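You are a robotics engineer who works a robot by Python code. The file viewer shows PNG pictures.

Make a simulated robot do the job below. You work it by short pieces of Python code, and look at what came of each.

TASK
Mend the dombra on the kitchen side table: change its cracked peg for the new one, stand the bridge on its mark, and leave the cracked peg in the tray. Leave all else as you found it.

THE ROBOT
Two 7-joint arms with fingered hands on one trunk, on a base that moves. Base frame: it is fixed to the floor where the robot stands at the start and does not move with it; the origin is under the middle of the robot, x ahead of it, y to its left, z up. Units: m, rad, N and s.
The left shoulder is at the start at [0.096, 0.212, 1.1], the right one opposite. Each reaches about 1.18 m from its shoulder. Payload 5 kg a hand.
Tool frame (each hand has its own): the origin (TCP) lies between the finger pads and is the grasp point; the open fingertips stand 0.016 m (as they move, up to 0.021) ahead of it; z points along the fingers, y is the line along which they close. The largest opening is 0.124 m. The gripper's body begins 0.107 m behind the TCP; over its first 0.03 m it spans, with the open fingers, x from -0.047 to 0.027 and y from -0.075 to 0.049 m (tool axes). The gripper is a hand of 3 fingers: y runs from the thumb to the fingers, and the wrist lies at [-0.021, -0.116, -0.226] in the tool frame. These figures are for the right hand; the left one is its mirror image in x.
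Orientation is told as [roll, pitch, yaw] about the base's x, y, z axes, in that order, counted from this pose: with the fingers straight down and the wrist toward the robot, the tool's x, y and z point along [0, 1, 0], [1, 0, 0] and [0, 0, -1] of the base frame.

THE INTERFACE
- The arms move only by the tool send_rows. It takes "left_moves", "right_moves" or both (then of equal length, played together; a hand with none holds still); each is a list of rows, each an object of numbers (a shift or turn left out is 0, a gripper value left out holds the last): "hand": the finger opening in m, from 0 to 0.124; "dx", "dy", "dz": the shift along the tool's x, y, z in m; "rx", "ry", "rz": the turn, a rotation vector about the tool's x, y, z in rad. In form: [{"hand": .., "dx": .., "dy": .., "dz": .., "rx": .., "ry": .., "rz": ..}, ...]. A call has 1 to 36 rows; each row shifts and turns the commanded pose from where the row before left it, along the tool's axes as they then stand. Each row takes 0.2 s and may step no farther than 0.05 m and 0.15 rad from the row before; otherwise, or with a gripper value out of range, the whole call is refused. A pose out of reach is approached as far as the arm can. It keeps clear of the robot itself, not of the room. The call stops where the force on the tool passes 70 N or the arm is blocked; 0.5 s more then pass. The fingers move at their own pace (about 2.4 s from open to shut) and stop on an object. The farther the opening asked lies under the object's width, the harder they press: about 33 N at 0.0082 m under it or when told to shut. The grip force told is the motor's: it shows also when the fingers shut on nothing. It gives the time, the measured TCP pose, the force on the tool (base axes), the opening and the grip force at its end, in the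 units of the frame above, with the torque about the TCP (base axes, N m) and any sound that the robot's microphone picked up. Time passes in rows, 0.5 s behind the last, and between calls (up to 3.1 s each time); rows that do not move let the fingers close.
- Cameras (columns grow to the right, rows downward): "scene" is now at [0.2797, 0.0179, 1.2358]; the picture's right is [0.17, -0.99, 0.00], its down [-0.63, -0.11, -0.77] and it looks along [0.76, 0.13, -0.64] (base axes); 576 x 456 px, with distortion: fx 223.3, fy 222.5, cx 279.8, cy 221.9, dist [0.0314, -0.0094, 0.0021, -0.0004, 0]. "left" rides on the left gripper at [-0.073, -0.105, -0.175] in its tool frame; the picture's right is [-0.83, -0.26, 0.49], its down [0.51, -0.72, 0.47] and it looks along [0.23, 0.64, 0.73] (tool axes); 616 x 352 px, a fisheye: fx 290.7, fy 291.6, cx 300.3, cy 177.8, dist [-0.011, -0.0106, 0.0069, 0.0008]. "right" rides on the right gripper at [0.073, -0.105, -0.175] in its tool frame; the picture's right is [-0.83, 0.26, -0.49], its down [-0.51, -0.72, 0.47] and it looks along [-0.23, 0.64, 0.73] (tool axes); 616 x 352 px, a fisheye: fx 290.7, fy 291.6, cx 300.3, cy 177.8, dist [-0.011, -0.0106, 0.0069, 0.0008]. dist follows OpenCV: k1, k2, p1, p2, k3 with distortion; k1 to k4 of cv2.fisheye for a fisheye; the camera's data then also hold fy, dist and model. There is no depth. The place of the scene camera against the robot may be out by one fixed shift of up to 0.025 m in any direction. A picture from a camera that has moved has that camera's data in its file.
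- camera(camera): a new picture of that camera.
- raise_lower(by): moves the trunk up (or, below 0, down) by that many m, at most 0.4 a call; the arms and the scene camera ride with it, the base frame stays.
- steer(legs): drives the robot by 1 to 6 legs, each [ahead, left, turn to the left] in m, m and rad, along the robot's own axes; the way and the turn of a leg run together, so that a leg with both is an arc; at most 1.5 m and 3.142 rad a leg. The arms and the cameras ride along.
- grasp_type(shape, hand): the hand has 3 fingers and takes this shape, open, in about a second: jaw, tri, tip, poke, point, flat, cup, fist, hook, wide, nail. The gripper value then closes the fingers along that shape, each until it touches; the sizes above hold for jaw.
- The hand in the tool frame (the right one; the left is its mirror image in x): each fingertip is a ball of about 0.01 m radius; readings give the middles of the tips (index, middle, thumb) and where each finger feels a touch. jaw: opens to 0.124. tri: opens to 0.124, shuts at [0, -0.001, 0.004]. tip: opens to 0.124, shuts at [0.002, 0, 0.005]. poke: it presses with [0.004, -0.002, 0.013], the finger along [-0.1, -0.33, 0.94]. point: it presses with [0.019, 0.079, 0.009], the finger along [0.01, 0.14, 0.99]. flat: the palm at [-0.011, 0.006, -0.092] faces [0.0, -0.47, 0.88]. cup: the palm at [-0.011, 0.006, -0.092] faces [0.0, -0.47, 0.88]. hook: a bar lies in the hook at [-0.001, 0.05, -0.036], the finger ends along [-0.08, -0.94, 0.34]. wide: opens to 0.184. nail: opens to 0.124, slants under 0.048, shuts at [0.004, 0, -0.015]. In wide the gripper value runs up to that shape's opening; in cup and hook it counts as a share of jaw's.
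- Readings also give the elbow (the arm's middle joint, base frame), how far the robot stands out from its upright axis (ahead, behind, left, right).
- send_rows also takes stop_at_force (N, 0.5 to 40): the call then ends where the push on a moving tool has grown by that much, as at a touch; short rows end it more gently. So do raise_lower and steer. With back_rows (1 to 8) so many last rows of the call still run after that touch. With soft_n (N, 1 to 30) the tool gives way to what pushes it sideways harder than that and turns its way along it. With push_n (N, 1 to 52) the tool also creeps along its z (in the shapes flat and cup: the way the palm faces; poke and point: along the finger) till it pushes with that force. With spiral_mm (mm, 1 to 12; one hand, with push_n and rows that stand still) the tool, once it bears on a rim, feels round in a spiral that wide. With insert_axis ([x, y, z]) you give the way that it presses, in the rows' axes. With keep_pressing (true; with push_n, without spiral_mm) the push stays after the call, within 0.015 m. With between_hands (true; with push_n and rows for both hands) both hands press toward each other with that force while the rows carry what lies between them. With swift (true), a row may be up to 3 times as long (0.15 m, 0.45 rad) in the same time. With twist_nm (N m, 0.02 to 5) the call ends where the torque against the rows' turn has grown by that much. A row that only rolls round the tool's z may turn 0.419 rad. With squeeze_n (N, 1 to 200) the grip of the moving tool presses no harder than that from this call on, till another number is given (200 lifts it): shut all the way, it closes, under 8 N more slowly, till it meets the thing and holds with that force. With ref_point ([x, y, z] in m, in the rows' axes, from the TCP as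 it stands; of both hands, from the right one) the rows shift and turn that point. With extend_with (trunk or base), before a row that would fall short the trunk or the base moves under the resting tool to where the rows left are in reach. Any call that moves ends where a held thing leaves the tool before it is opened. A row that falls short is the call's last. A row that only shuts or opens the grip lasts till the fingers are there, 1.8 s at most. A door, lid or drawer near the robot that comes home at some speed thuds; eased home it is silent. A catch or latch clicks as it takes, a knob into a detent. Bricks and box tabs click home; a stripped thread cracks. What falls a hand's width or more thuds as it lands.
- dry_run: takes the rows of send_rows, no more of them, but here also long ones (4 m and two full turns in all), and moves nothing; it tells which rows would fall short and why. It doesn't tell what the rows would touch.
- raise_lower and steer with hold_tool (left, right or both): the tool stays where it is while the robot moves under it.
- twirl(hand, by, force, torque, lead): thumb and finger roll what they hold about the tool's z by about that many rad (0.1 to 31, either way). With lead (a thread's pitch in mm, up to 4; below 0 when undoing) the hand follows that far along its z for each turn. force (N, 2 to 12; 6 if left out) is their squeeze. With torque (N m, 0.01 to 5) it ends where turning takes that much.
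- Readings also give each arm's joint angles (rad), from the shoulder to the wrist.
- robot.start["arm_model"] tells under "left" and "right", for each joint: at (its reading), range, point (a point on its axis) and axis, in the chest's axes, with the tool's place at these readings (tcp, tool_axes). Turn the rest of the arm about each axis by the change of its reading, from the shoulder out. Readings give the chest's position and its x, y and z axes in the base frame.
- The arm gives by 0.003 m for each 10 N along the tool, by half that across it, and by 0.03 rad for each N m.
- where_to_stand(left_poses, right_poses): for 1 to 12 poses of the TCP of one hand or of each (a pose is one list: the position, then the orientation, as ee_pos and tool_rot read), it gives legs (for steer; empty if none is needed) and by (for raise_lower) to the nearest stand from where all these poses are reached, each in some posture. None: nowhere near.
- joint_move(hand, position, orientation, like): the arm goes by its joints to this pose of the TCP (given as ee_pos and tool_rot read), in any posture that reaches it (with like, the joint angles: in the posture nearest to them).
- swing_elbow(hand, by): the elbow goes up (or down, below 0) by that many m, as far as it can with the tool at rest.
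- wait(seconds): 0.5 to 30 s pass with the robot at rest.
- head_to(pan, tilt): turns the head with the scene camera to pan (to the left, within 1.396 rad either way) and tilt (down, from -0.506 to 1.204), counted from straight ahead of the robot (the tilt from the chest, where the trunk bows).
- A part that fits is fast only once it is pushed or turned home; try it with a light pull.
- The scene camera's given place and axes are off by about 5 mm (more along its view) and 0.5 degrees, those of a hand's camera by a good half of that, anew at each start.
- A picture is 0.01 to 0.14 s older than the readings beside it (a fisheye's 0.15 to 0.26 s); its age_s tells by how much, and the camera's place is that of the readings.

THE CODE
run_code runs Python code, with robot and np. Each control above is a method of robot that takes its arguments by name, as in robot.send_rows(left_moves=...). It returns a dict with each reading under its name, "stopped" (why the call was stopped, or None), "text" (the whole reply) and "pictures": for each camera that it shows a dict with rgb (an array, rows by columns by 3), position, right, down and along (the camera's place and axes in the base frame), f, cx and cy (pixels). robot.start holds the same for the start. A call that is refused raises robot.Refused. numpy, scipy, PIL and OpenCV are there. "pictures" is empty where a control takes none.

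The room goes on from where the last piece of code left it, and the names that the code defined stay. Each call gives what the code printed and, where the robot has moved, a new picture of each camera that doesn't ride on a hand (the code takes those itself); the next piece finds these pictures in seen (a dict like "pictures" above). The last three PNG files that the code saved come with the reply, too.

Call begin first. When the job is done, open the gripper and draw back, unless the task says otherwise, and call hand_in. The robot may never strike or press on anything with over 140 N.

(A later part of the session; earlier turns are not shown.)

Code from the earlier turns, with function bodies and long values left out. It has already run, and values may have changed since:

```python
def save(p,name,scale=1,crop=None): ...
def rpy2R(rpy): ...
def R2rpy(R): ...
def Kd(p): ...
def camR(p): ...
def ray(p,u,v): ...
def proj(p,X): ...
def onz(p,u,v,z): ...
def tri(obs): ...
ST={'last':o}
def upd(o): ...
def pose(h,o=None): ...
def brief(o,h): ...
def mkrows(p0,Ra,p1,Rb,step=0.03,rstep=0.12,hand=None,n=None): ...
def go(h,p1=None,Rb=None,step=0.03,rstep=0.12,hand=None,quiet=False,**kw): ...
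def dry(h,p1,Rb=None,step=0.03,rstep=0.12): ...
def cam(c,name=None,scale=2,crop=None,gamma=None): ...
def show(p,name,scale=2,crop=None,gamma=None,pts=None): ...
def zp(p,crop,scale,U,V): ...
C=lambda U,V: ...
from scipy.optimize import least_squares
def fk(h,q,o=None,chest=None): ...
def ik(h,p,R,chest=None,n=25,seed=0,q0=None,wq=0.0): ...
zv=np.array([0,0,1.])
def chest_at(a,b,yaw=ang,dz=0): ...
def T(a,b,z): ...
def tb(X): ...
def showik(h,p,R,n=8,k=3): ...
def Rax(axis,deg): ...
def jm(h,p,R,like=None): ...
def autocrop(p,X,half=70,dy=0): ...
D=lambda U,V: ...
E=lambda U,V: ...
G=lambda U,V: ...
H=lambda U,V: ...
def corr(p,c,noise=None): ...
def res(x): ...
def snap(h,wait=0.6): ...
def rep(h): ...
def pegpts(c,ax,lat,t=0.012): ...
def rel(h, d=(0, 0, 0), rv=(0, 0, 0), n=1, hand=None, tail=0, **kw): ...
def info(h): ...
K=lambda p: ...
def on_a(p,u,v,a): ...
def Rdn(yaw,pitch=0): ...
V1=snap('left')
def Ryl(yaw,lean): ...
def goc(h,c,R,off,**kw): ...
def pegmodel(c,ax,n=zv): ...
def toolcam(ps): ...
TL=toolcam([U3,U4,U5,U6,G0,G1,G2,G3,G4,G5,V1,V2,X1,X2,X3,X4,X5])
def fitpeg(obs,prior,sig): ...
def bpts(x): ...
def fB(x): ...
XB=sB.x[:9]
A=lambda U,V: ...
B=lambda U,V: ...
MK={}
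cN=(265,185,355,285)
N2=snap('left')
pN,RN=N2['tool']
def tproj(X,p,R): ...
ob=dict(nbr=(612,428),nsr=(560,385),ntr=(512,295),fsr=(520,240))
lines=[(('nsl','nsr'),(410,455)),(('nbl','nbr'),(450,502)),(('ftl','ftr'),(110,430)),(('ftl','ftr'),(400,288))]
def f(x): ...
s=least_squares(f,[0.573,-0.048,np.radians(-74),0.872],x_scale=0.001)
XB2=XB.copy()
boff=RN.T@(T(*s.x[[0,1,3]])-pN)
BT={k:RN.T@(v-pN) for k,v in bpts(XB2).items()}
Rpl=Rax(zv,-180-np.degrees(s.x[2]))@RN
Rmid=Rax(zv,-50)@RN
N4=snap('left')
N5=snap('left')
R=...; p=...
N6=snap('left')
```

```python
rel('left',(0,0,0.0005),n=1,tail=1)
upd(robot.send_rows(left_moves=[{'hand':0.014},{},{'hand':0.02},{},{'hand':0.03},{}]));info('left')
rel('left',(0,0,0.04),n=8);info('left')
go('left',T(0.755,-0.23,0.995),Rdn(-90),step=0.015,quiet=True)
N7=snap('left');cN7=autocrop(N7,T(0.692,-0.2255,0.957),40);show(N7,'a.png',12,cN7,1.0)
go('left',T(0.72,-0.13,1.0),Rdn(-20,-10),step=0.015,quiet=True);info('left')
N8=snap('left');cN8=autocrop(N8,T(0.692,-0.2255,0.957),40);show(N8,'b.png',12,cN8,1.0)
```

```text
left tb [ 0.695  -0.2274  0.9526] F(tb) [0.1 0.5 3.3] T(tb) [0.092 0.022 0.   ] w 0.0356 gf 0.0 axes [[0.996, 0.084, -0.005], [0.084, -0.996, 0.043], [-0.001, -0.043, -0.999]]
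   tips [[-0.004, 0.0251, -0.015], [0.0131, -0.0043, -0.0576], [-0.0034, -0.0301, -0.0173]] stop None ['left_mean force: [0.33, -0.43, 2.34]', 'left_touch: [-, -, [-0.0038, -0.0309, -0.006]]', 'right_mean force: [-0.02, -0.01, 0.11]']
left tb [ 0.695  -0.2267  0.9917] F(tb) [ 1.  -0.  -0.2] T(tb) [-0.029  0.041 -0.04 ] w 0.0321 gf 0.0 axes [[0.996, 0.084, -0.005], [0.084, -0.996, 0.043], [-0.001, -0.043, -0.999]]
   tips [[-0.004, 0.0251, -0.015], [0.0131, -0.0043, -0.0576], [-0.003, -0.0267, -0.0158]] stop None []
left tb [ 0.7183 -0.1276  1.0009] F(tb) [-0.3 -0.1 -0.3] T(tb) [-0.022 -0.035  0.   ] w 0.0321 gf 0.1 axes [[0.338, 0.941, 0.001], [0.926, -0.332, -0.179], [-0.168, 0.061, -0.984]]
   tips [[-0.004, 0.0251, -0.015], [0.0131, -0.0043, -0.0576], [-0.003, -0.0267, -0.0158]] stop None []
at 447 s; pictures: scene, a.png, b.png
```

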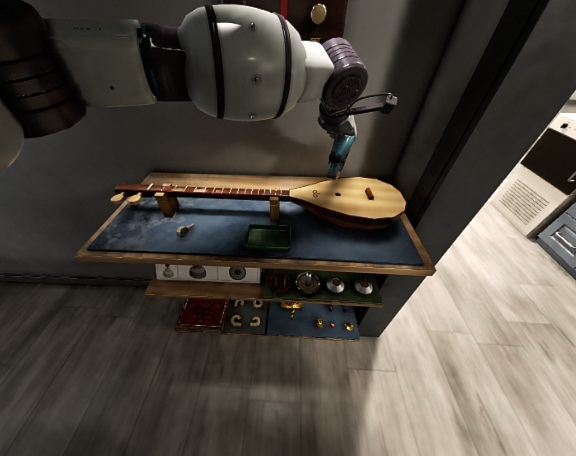

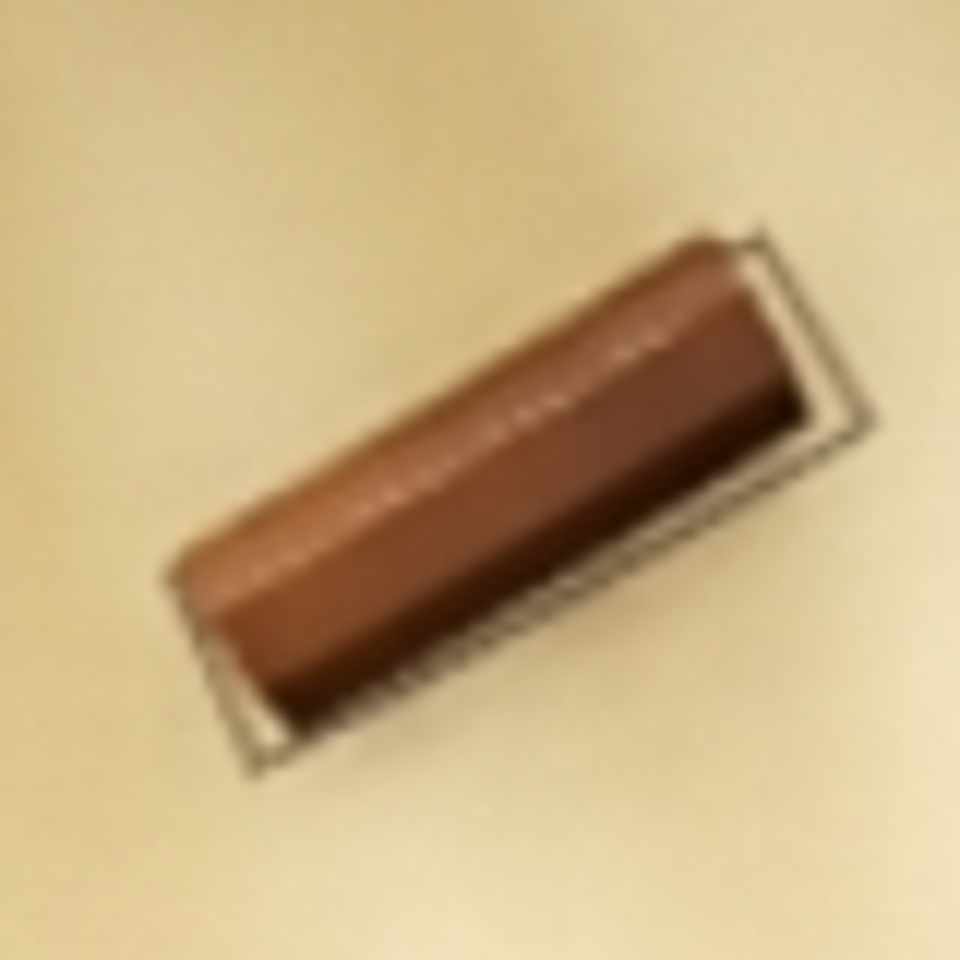

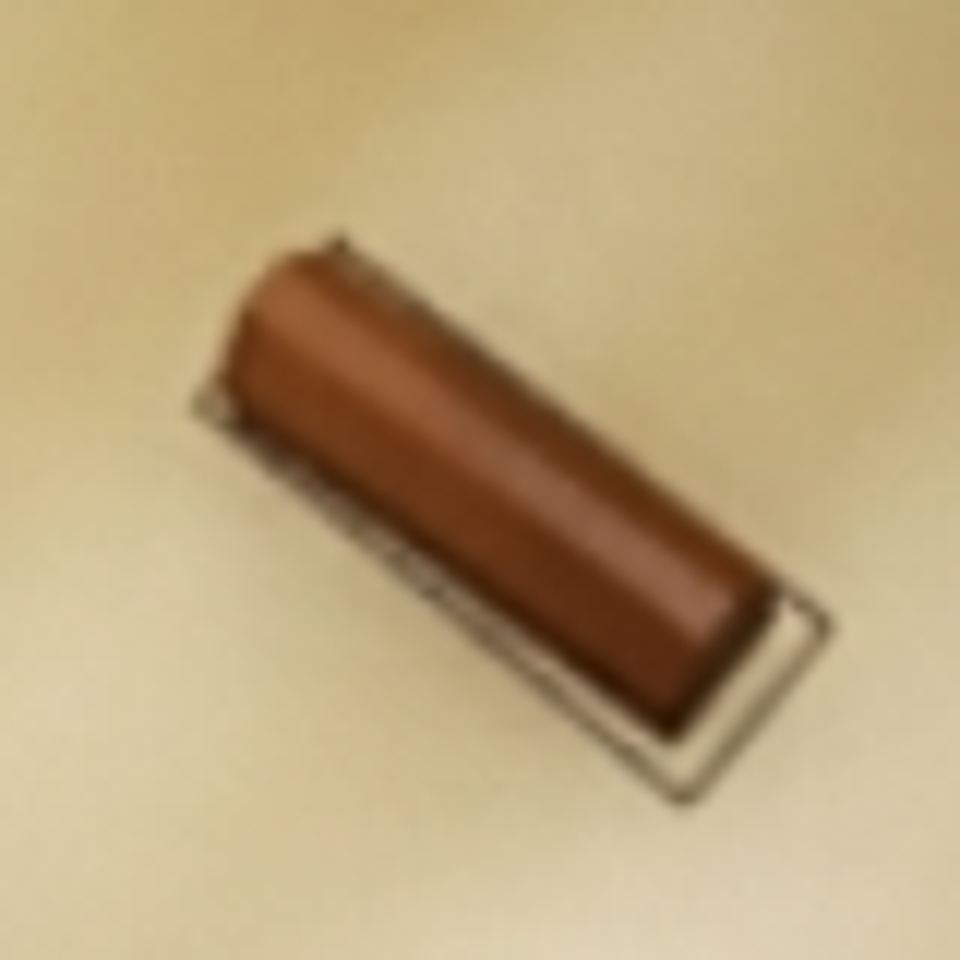

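```python
go('left',T(0.66,-0.05,1.05),Rdn(-30),quiet=True)
go('left',T(0.60,0.15,1.03),Rdn(-60),quiet=True)
upd(robot.grasp_type(shape='tip',hand='left'));upd(robot.send_rows(left_moves=[{'hand':0.03}]))
upd(robot.head_to(pan=0.25,tilt=0.72))
K0=snap('left');show(K0,'c.png',2,None,0.7)
ck=T(0.61,0.275,0.886)
go('left',T(0.60,0.37,1.02),Rdn(-30),quiet=True);info('left')
K1=snap('left');cK1=autocrop(K1,ck,45);show(K1,'a.png',11,cK1,0.7)
go('left',T(0.66,0.28,1.01),Rdn(-95),quiet=True);info('left');print(ST['last']['left_joint angles'],tb(ST['last']['left_elbow']))
K2=snap('left');cK2=autocrop(K2,ck,45);show(K2,'b.png',11,cK2,0.7);print(cK1,cK2)
```

```text
left tb [0.5983 0.3727 1.0219] F(tb) [-0.1  0.7  0.4] T(tb) [-0.028 -0.022 -0.01 ] w 0.0288 gf 0.0 axes [[0.502, 0.865, -0.001], [0.865, -0.502, 0.003], [0.002, -0.002, -1.0]]
   tips [[-0.0013, 0.0242, 0.0064], [0.0131, -0.0043, -0.0576], [0.0006, -0.0258, 0.0041]] stop None []
left tb [0.6607 0.2797 1.0078] F(tb) [ 0.1  0.1 -0.2] T(tb) [ 0.013 -0.025 -0.02 ] w 0.0288 gf 0.1 axes [[0.996, -0.086, 0.002], [-0.086, -0.996, -0.001], [0.002, 0.001, -1.0]]
   tips [[-0.0013, 0.0242, 0.0064], [0.0133, -0.0043, -0.0561], [0.0006, -0.0258, 0.0041]] stop None []
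[2.155, 0.984, -1.58, 1.52, 2.189, -1.335, -1.176] [0.2949 0.5877 1.2184]
(353, 150, 443, 240) (348, 194, 438, 284)
at 462 s; pictures: scene, c.png, a.png, b.png
```

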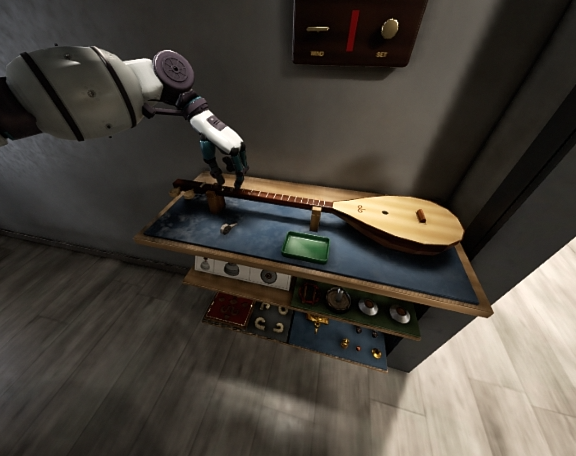

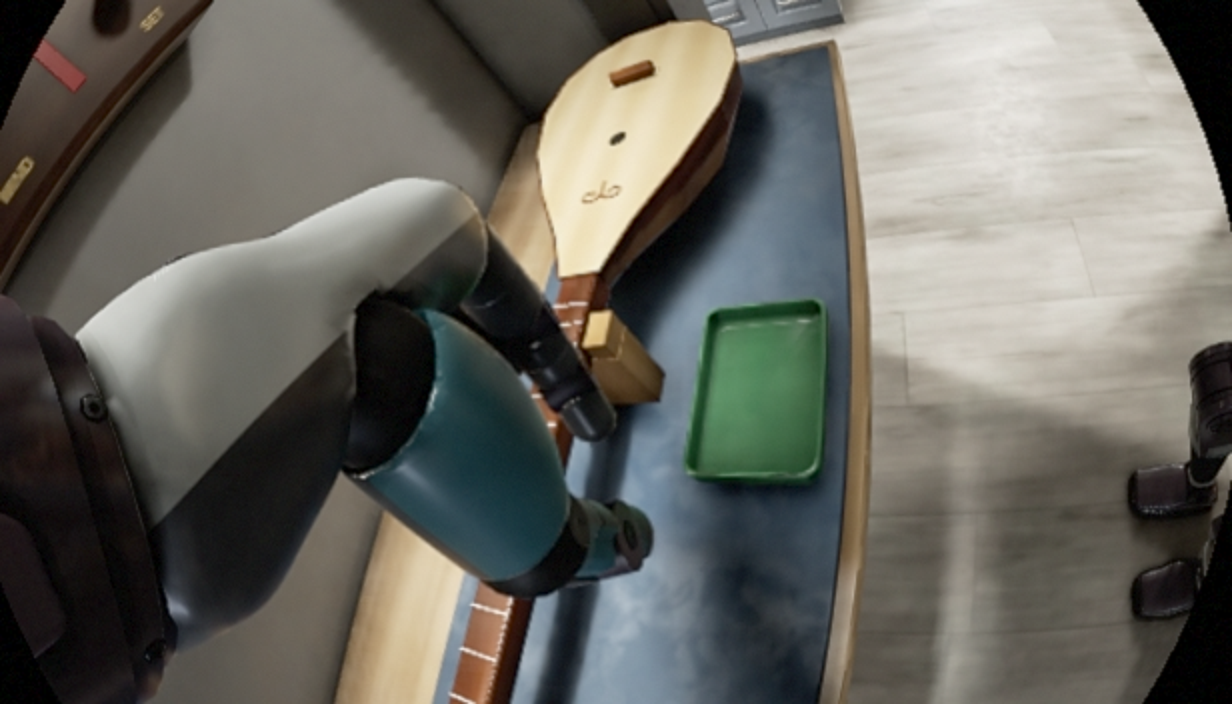

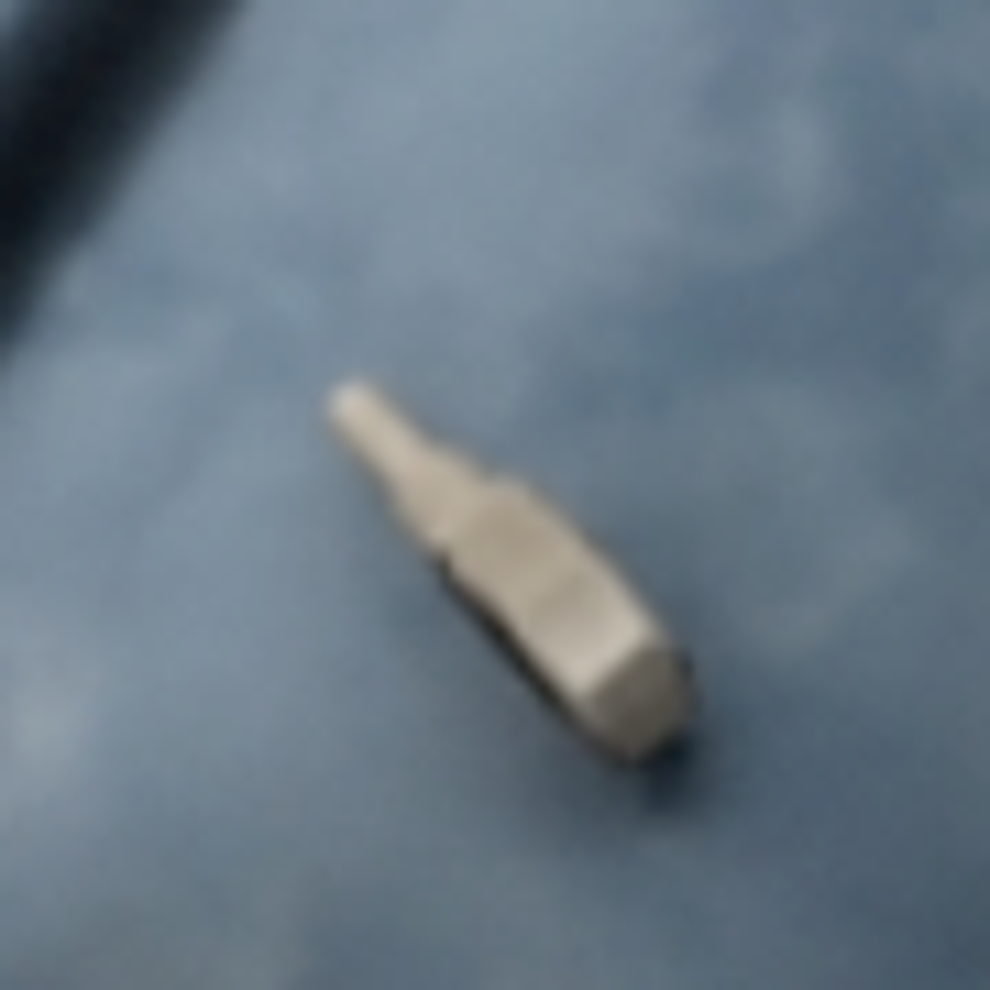

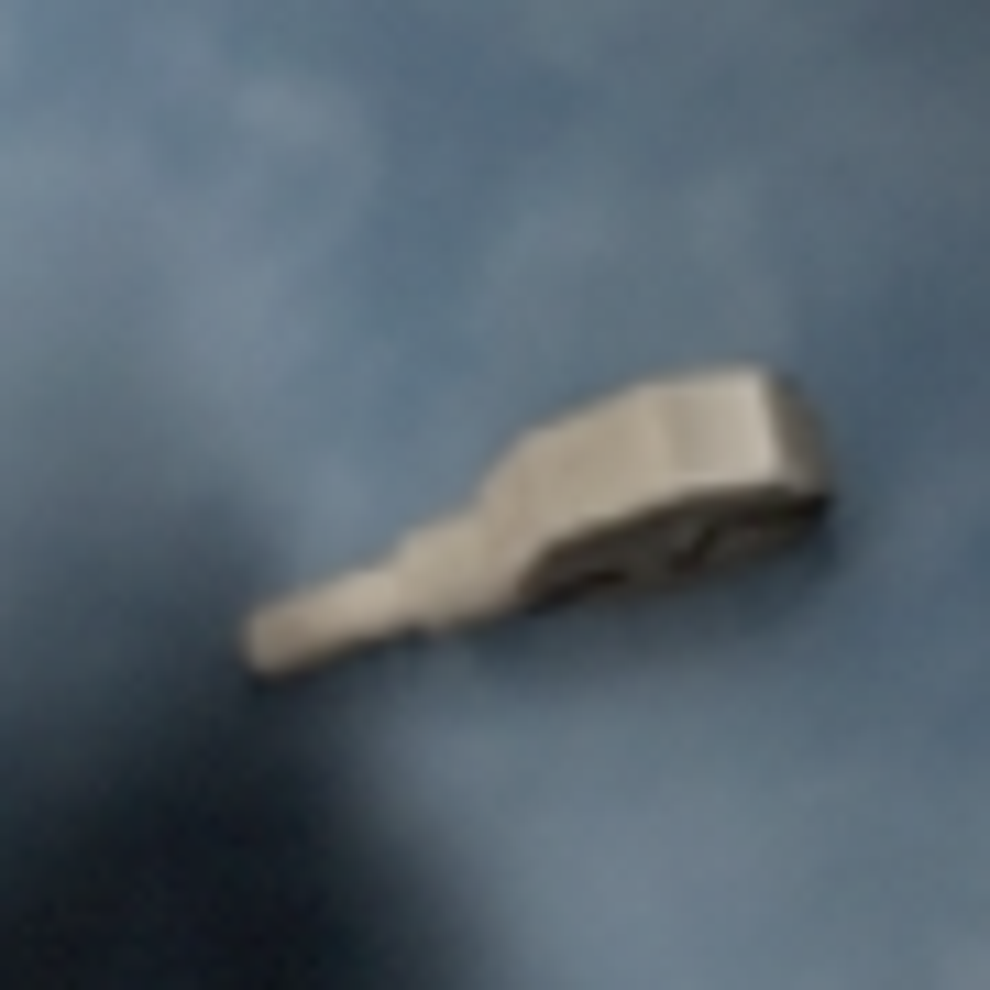

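```python
A=lambda U,V:zp(K1,cK1,11,U,V);B=lambda U,V:zp(K2,cK2,11,U,V)
CK={}
for k,v in dict(rearTopR=[A(655,632),B(762,370)],rearTopL=[A(580,697),B(778,478)],sideRearR=[A(590,558),B(648,385)],sideRearL=[A(522,628),B(678,492)],sideFrontR=[A(522,482),B(520,438)],sideFrontL=[A(452,555),B(545,548)],tip=[A(342,398),B(252,645)]).items():
    X,e=tri(v);CK[k]=X;print(k,tb(X),e)
for n,(u,v) in dict(farR=(712,310),nearR=(824,298),nearL=(818,478),farL=(686,470)).items(): print(n,tb(onz(K0,u/2,v/2,0.888)),tb(onz(K0,u/2,v/2,0.895)))
for n,(u,v) in dict(farR=(672,332),nearR=(806,395),nearL=(645,620)).items(): print(n,tb(onz(V1,u/2,v/2,0.888)),tb(onz(V1,u/2,v/2,0.895)))
```

```text
rearTopR [0.583  0.283  0.8987] [0.0001, 0.0001]
rearTopL [0.5872 0.2918 0.8962] [0.0001, 0.0001]
sideRearR [0.5925 0.2794 0.9013] [0.0005, 0.0005]
sideRearL [0.5956 0.2887 0.8991] [0.0002, 0.0002]
sideFrontR [0.6053 0.2744 0.897 ] [0.0002, 0.0002]
sideFrontL [0.6089 0.2841 0.8943] [0.0002, 0.0002]
tip [0.6399 0.2685 0.8759] [0.0002, 0.0002]
farR [ 0.6261 -0.0122  0.888 ] [ 0.623  -0.0074  0.895 ]
nearR [ 0.5468 -0.0118  0.888 ] [ 0.5455 -0.0069  0.895 ]
nearL [0.5472 0.1079 0.888 ] [0.5458 0.11   0.895 ]
farL [0.6293 0.1028 0.888 ] [0.6261 0.1051 0.895 ]
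farR [ 0.6258 -0.0103  0.888 ] [ 0.6203 -0.0083  0.895 ]
nearR [ 0.5477 -0.0117  0.888 ] [ 0.5447 -0.0097  0.895 ]
nearL [0.5487 0.1028 0.888 ] [0.5457 0.1012 0.895 ]
at 462 s; pictures: none, as the robot has not moved
```

```python
toff=np.array([-0.001,-0.0005,0.0048])
Rk=Rdn(-109.5)
ck=T(0.600,0.2825,0.889)
goc('left',T(0.595,0.284,0.99),Rk,toff,quiet=True)
goc('left',ck+0.03*zv,Rk,toff,step=0.012,stop_at_force=2.5,quiet=True)
goc('left',ck,Rk,toff,step=0.005,stop_at_force=2,quiet=True);goc('left',ck,Rk,toff,step=0.005,stop_at_force=2,quiet=True)
K3=snap('left');info('left');p,R=pose('left');print([tb(p+R@t) for t in K3['tips']])
show(K3,'a.png',8,(250,180,370,300),0.55,pts=list(CK.values())+[p+R@t for t in K3['tips']])
upd(robot.send_rows(left_moves=[{'hand':0.0},{},{},{},{},{}],squeeze_n=7));info('left')
rel('left',(0,0,0.015),n=4)
K4=snap('left');info('left');show(K4,'b.png',8,(250,180,370,300),0.55)
```

```text
left tb [0.6006 0.2816 0.8941] F(tb) [-0.1 -0.1  0.1] T(tb) [ 0.019 -0.006 -0.01 ] w 0.0288 gf 0.0 axes [[0.942, -0.336, 0.003], [-0.336, -0.942, -0.006], [0.005, 0.005, -1.0]]
   tips [[-0.0013, 0.0242, 0.0064], [0.0133, -0.0043, -0.0561], [0.0006, -0.0258, 0.0041]] stop None ['left_mean force: [-0.02, 0.03, 0.14]', 'right_mean force: [-0.12, 0.21, -0.03]']
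[array([0.5913, 0.2592, 0.8876]), array([0.6143, 0.2809, 0.9503]), array([0.6098, 0.3057, 0.8902])]
left tb [0.6006 0.2816 0.894 ] F(tb) [0.  0.  0.1] T(tb) [ 0.041 -0.003 -0.02 ] w 0.0097 gf 6.9 axes [[0.942, -0.336, 0.003], [-0.336, -0.942, -0.006], [0.005, 0.005, -1.0]]
   tips [[-0.0028, 0.0142, 0.0045], [0.0129, -0.0044, -0.0702], [-0.0004, -0.0143, 0.0027]] stop None ['left_mean force: [0.11, 0.06, 0.1]', 'left_touch: [[-0.0027, 0.0071, 0.0046], -, [-0.0011, -0.006, 0.0032]]', 'right_mean force: [-0.11, 0.02, -0.15]']
left tb [0.6008 0.2807 0.9101] F(tb) [-0.5  0.6 -1.2] T(tb) [ 0.01  -0.035 -0.03 ] w 0.0097 gf 7.4 axes [[0.942, -0.336, 0.002], [-0.336, -0.942, -0.006], [0.004, 0.005, -1.0]]
   tips [[-0.0028, 0.0142, 0.0045], [0.0125, -0.0029, -0.0707], [-0.0004, -0.0143, 0.0027]] stop None ['left_mean force: [0.28, -0.01, -0.11]', 'left_touch: [[-0.0016, 0.0065, 0.0048], -, [-0.0004, -0.0054, 0.0033]]', 'right_mean force: [-0.45, -0.01, -0.17]']
at 473 s; pictures: scene, a.png, b.png
```

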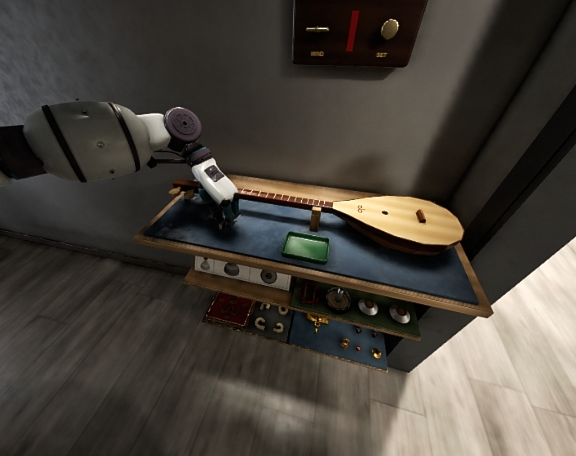

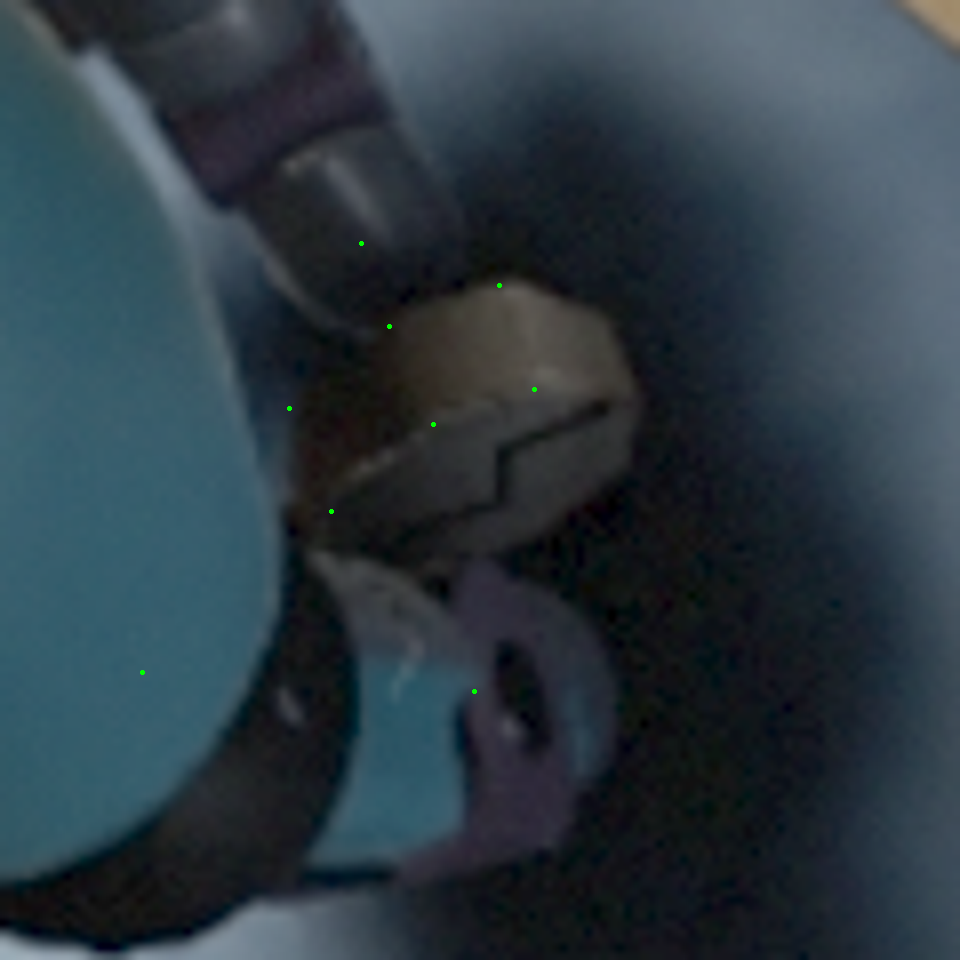

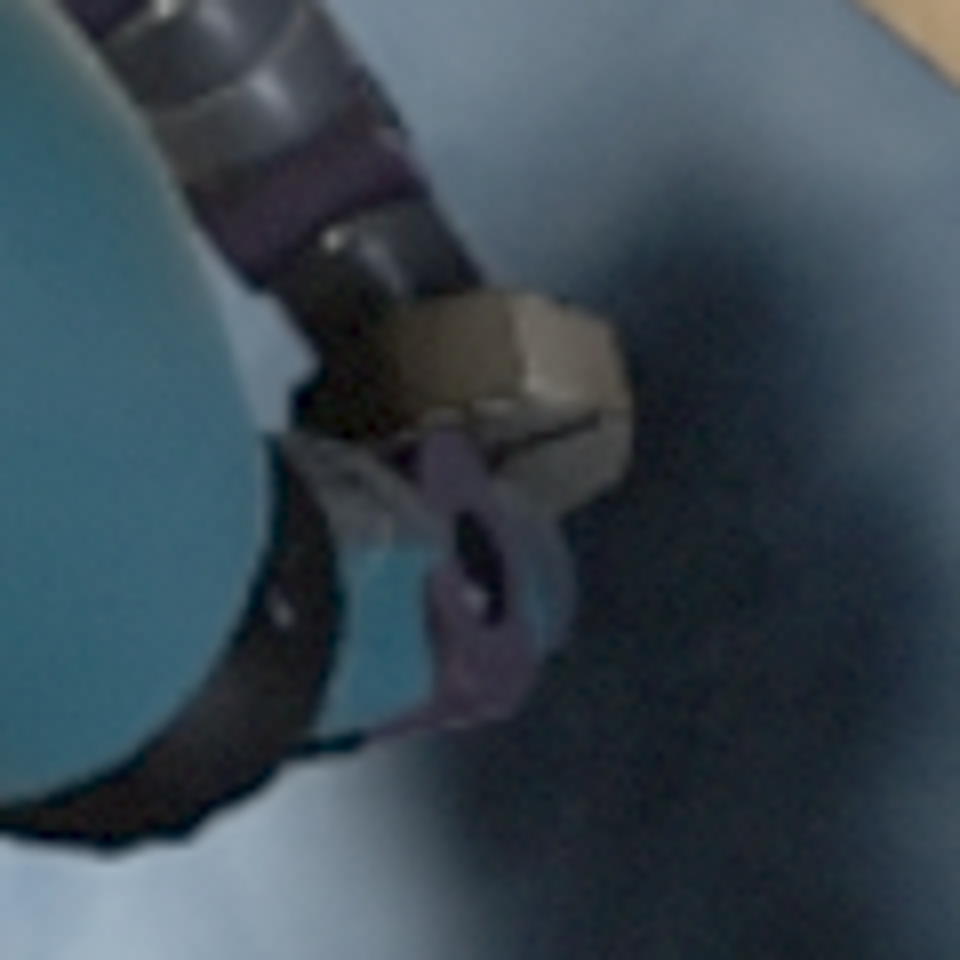

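```python
rel('left',(-0.01,0,0.035),n=4)
Rtr=Rdn(-42)
dry('left',T(0.574,0.04,0.945),Rtr)
goc('left',T(0.574,0.04,0.94),Rtr,toff,step=0.015,rstep=0.07,quiet=True)
K5=snap('left');info('left');show(K5,'a.png',4,(220,110,480,330),0.6)
goc('left',T(0.573,0.04,0.902),Rtr,toff,step=0.008,stop_at_force=2,quiet=True)
rel('left',(0,0,-0.016),n=16,stop_at_force=1.8);info('left')
K6=snap('left');show(K6,'b.png',4,(220,110,480,330),0.6)
```

```text
every row is in reach
left fingertips at the last pose, as now bent (base frame): [[0.545, 0.209, 0.94], [0.536, 0.231, 1.016], [0.52, 0.223, 0.942]]
left tb [0.5749 0.0399 0.9463] F(tb) [0.2 0.3 0.2] T(tb) [ 0.041 -0.003  0.03 ] w 0.0098 gf 7.1 axes [[0.665, 0.747, -0.002], [0.747, -0.665, 0.005], [0.002, -0.005, -1.0]]
   tips [[-0.0028, 0.0142, 0.0045], [0.0125, -0.0029, -0.0707], [-0.0004, -0.0143, 0.0027]] stop None ['left_mean force: [-0.02, 0.35, -0.03]', 'left_touch: [[-0.0018, 0.007, 0.0045], -, [-0.0012, -0.0057, 0.0035]]', 'right_mean force: [0.3, 0.04, 0.03]']
left tb [0.5741 0.0398 0.8973] F(tb) [0.2 0.  1.6] T(tb) [-0.016 -0.016  0.02 ] w 0.0098 gf 6.8 axes [[0.666, 0.746, -0.001], [0.746, -0.666, 0.0], [-0.001, -0.001, -1.0]]
   tips [[-0.0028, 0.0142, 0.0045], [0.0125, -0.0029, -0.0707], [-0.0004, -0.0143, 0.0027]] stop stopped in row 11 (left hand): the force on the tool changed by as much as was asked; the commanded pose now lies on the row's line, as far along as the tool got ['left_touch: [[-0.0025, 0.0071, 0.0044], -, [-0.0012, -0.005, 0.0034]]', "stopped in row 11 (left hand): the force on the tool changed by as much as was asked; the commanded pose now lies on the row's line, as far along as the tool got"]
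at 485 s; pictures: scene, a.png, b.png
```

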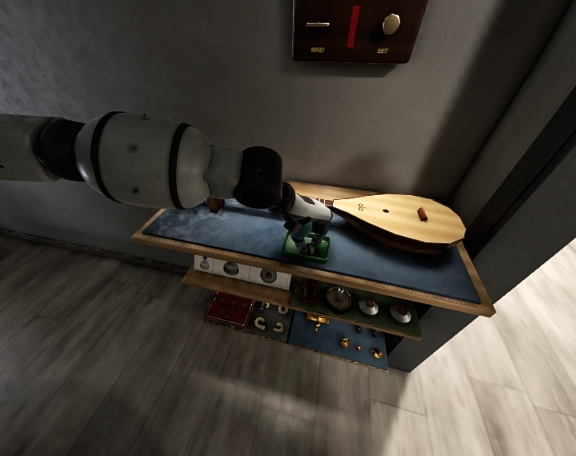

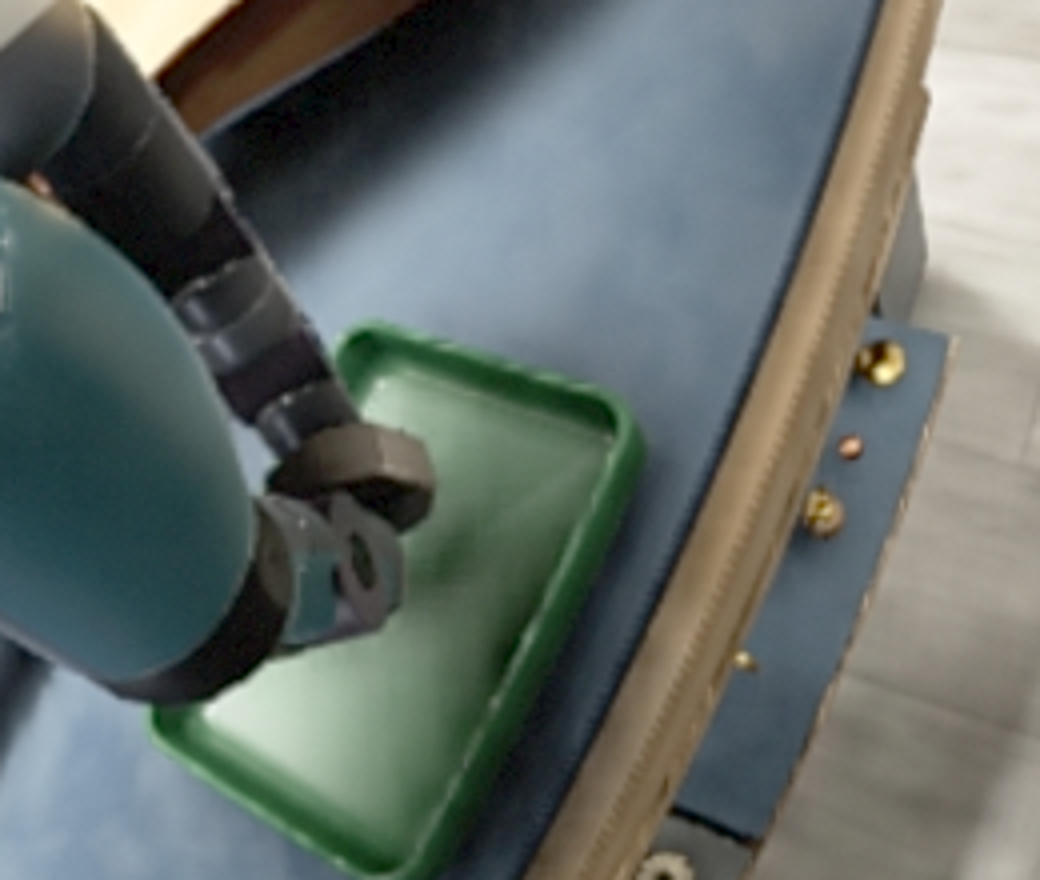

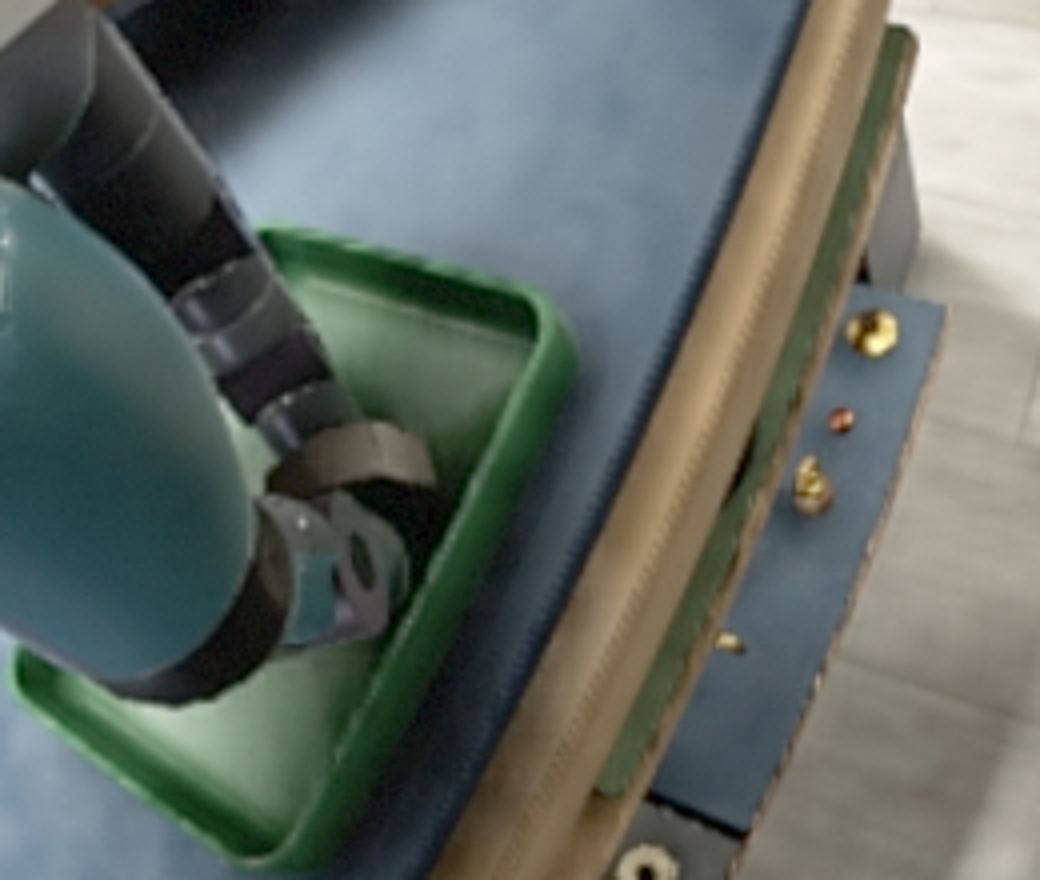

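```python
upd(robot.send_rows(left_moves=[{'hand':0.019},{},{}]));info('left')
rel('left',(0,0,0.008),n=3,stop_at_force=3)
upd(robot.send_rows(left_moves=[{'hand':0.044},{},{}]));info('left')
p,R=pose('left');yd=tb(R[:,1]);yd[2]=0
rel('left',yd*0.032,n=16,stop_at_force=2.5);info('left')
rel('left',(0,0,0.07),n=7)
go('left',T(0.62,0.12,1.0),Rdn(-45),quiet=True)
K7=snap('left');show(K7,'a.png',6,autocrop(K7,T(0.587,0.047,0.88),80),0.7)
```

```text
left tb [0.5749 0.0396 0.8969] F(tb) [ 0.6  0.9 -0.3] T(tb) [-0.009  0.003  0.01 ] w 0.0203 gf 0.1 axes [[0.666, 0.746, -0.001], [0.746, -0.666, -0.001], [-0.001, -0.0, -1.0]]
   tips [[-0.0021, 0.018, 0.0056], [0.0117, -0.0044, -0.0636], [-0.0001, -0.0204, 0.0025]] stop None ['left_mean force: [0.34, -0.05, 0.26]', 'left_touch: [-, -, [-0.0041, -0.0311, 0.0091]]', 'right_mean force: [0.02, 0.01, -0.13]']
left tb [0.5753 0.0401 0.9064] F(tb) [-0.   0.9  0.1] T(tb) [ 0.022  0.003 -0.03 ] w 0.0462 gf 0.1 axes [[0.666, 0.746, -0.001], [0.746, -0.666, -0.001], [-0.001, -0.0, -1.0]]
   tips [[-0.0001, 0.032, 0.0041], [0.0116, -0.0049, -0.0567], [0.0, -0.0352, 0.0032]] stop None ['left_mean force: [0.46, -0.04, 0.21]', 'left_touch: [-, -, [-0.005, -0.0405, 0.014]]', 'right_mean force: [0.07, 0.01, 0.13]']
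left tb [0.5973 0.0175 0.9043] F(tb) [-1.   1.1  1.3] T(tb) [-0.019  0.006  0.02 ] w 0.0434 gf 0.1 axes [[0.664, 0.748, -0.002], [0.748, -0.664, -0.003], [-0.004, 0.0, -1.0]]
   tips [[-0.0013, 0.0313, 0.005], [0.0116, -0.0049, -0.0567], [-0.0009, -0.0329, 0.0046]] stop None ['left_touch: [[0.0032, 0.0347, 0.0134], -, -]']
at 497 s; pictures: scene, a.png
```

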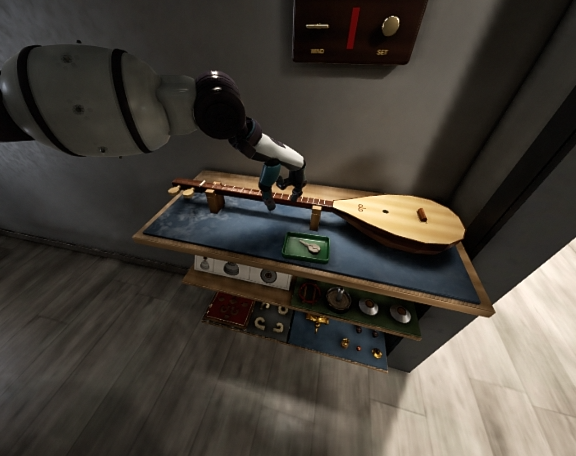

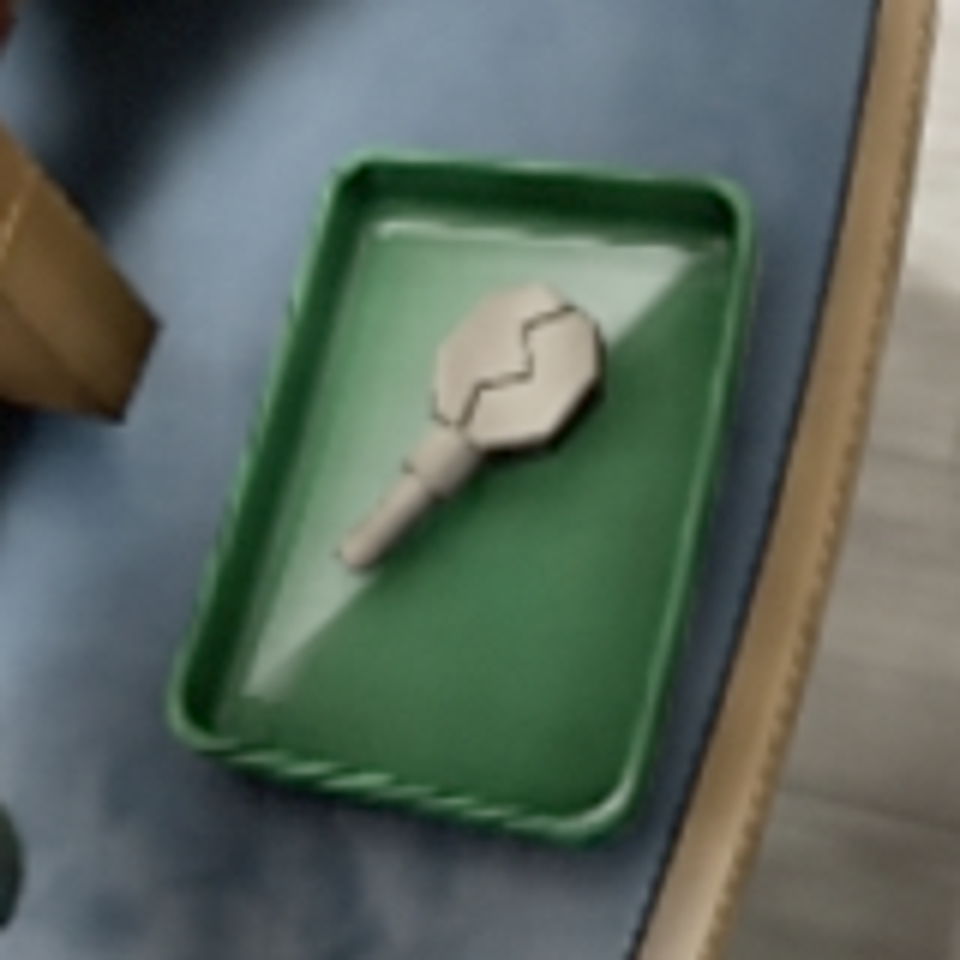

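```python
c7=autocrop(K7,T(0.587,0.047,0.88),80)
for n,(U,V) in dict(farR=(352,152),nearR=(748,185),nearL=(622,835),farL=(165,735)).items(): print(n,tb(onz(*zp(K7,c7,6,U,V),0.888)))
go('left',T(0.70,-0.10,1.03),Rdn(-35),quiet=True)
E1=snap('left');show(E1,'a.png',10,autocrop(E1,T(0.692,-0.2255,0.957),40),1.0)
go('left',T(0.62,0.2,1.08),Rdn(-20),quiet=True)
go('left',T(0.66,0.53,1.04),Rdn(0,-5),quiet=True)
E2=snap('left');show(E2,'b.png',6,autocrop(E2,T(0.665,0.425,0.945),75),0.7)
go('left',T(0.45,0.58,1.12),Rdn(0,15),quiet=True)
for h in ('left','right'):
    upd(robot.grasp_type(shape='jaw',hand=h));upd(robot.send_rows(**{h+'_moves':[{'hand':0.124}]},squeeze_n=200))
upd(robot.head_to(pan=0.15,tilt=0.68));upd(robot.wait(seconds=3));info('left');info('right')
s=cam('scene');show(s,'c.png',3,(70,120,510,380),0.8)
```

```text
farR [ 0.631  -0.0118  0.888 ]
nearR [ 0.5513 -0.0161  0.888 ]
nearL [0.5429 0.1019 0.888 ]
farL [0.6261 0.1075 0.888 ]
left tb [0.4519 0.5792 1.1209] F(tb) [-0.5  0.2  0.1] T(tb) [-0.016  0.016  0.04 ] w 0.1182 gf 0.1 axes [[-0.006, 1.0, 0.001], [0.966, 0.005, 0.259], [0.259, 0.002, -0.966]]
   tips [[-0.0076, 0.0656, 0.0063], [0.0152, 0.072, 0.005], [-0.0002, -0.0721, 0.0015]] stop None ['left_mean force: [0.01, -0.05, 0.2]', 'right_mean force: [-0.12, -0.01, -0.01]']
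right tb [ 0.4216 -0.4194  1.1506] F(tb) [0.2 0.5 0.1] T(tb) [-0.006  0.013 -0.01 ] w 0.1165 gf 0.0 axes [[0.003, 1.0, -0.003], [1.0, -0.003, -0.001], [-0.001, -0.003, -1.0]]
   tips [[0.0087, 0.0691, 0.0037], [-0.0161, 0.0718, 0.0041], [0.0011, -0.0725, 0.0015]] stop None ['left_mean force: [0.01, -0.05, 0.2]', 'right_mean force: [-0.12, -0.01, -0.01]']
at 516 s; pictures: scene, a.png, b.png, c.png
```

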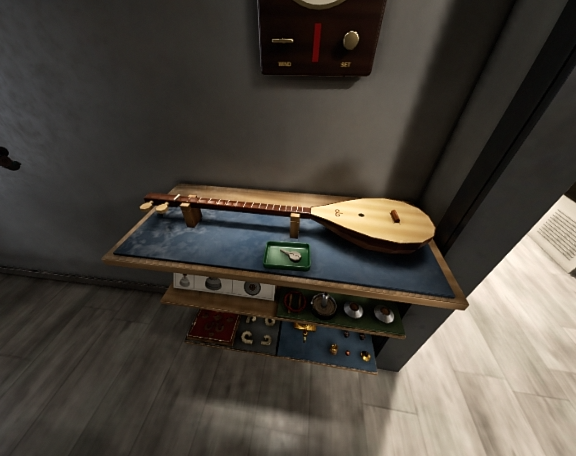

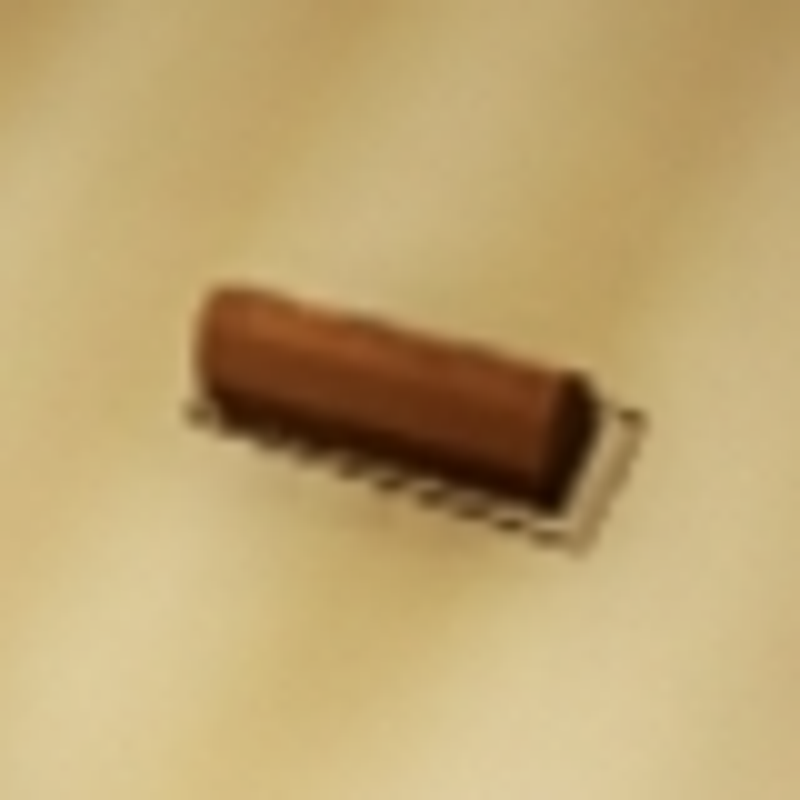

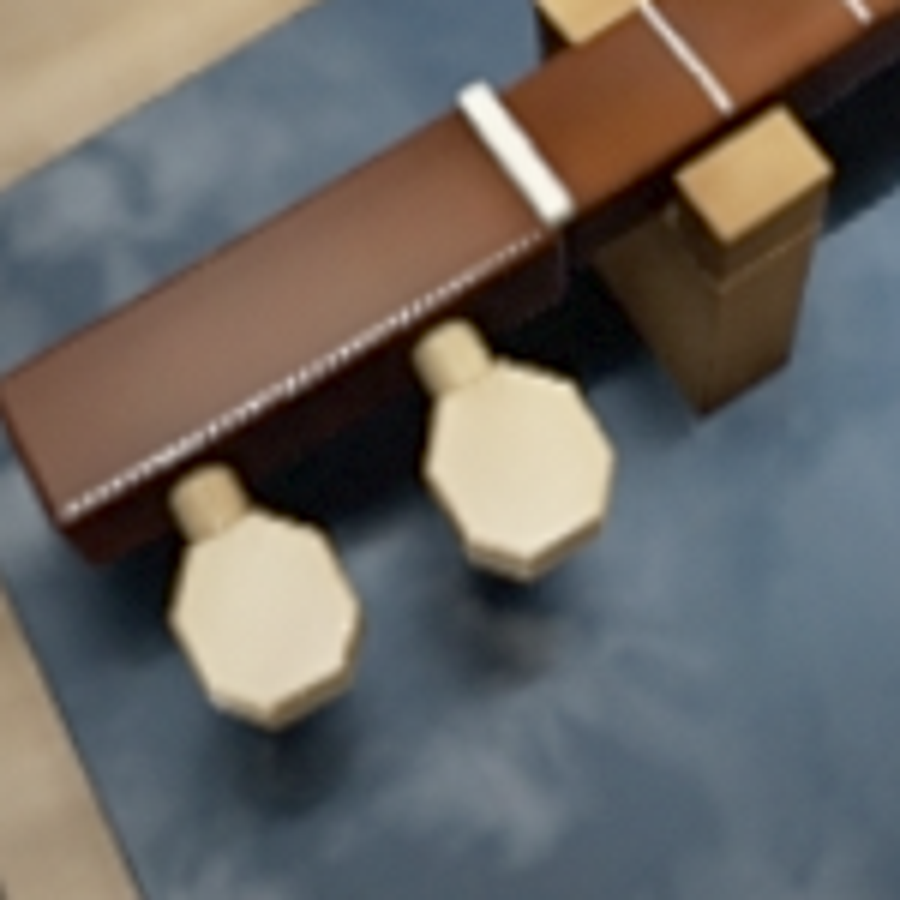

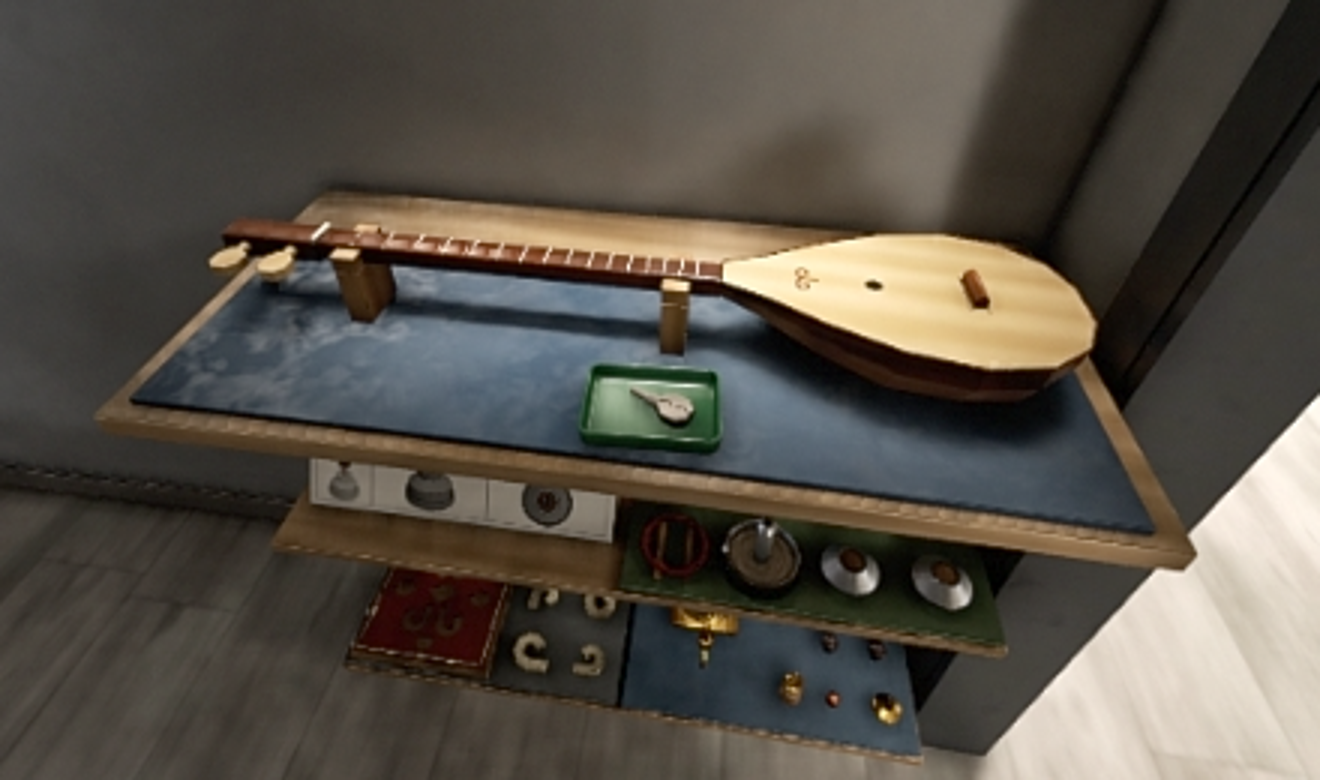

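Request:
hand_in()

```text
Handed in.
```

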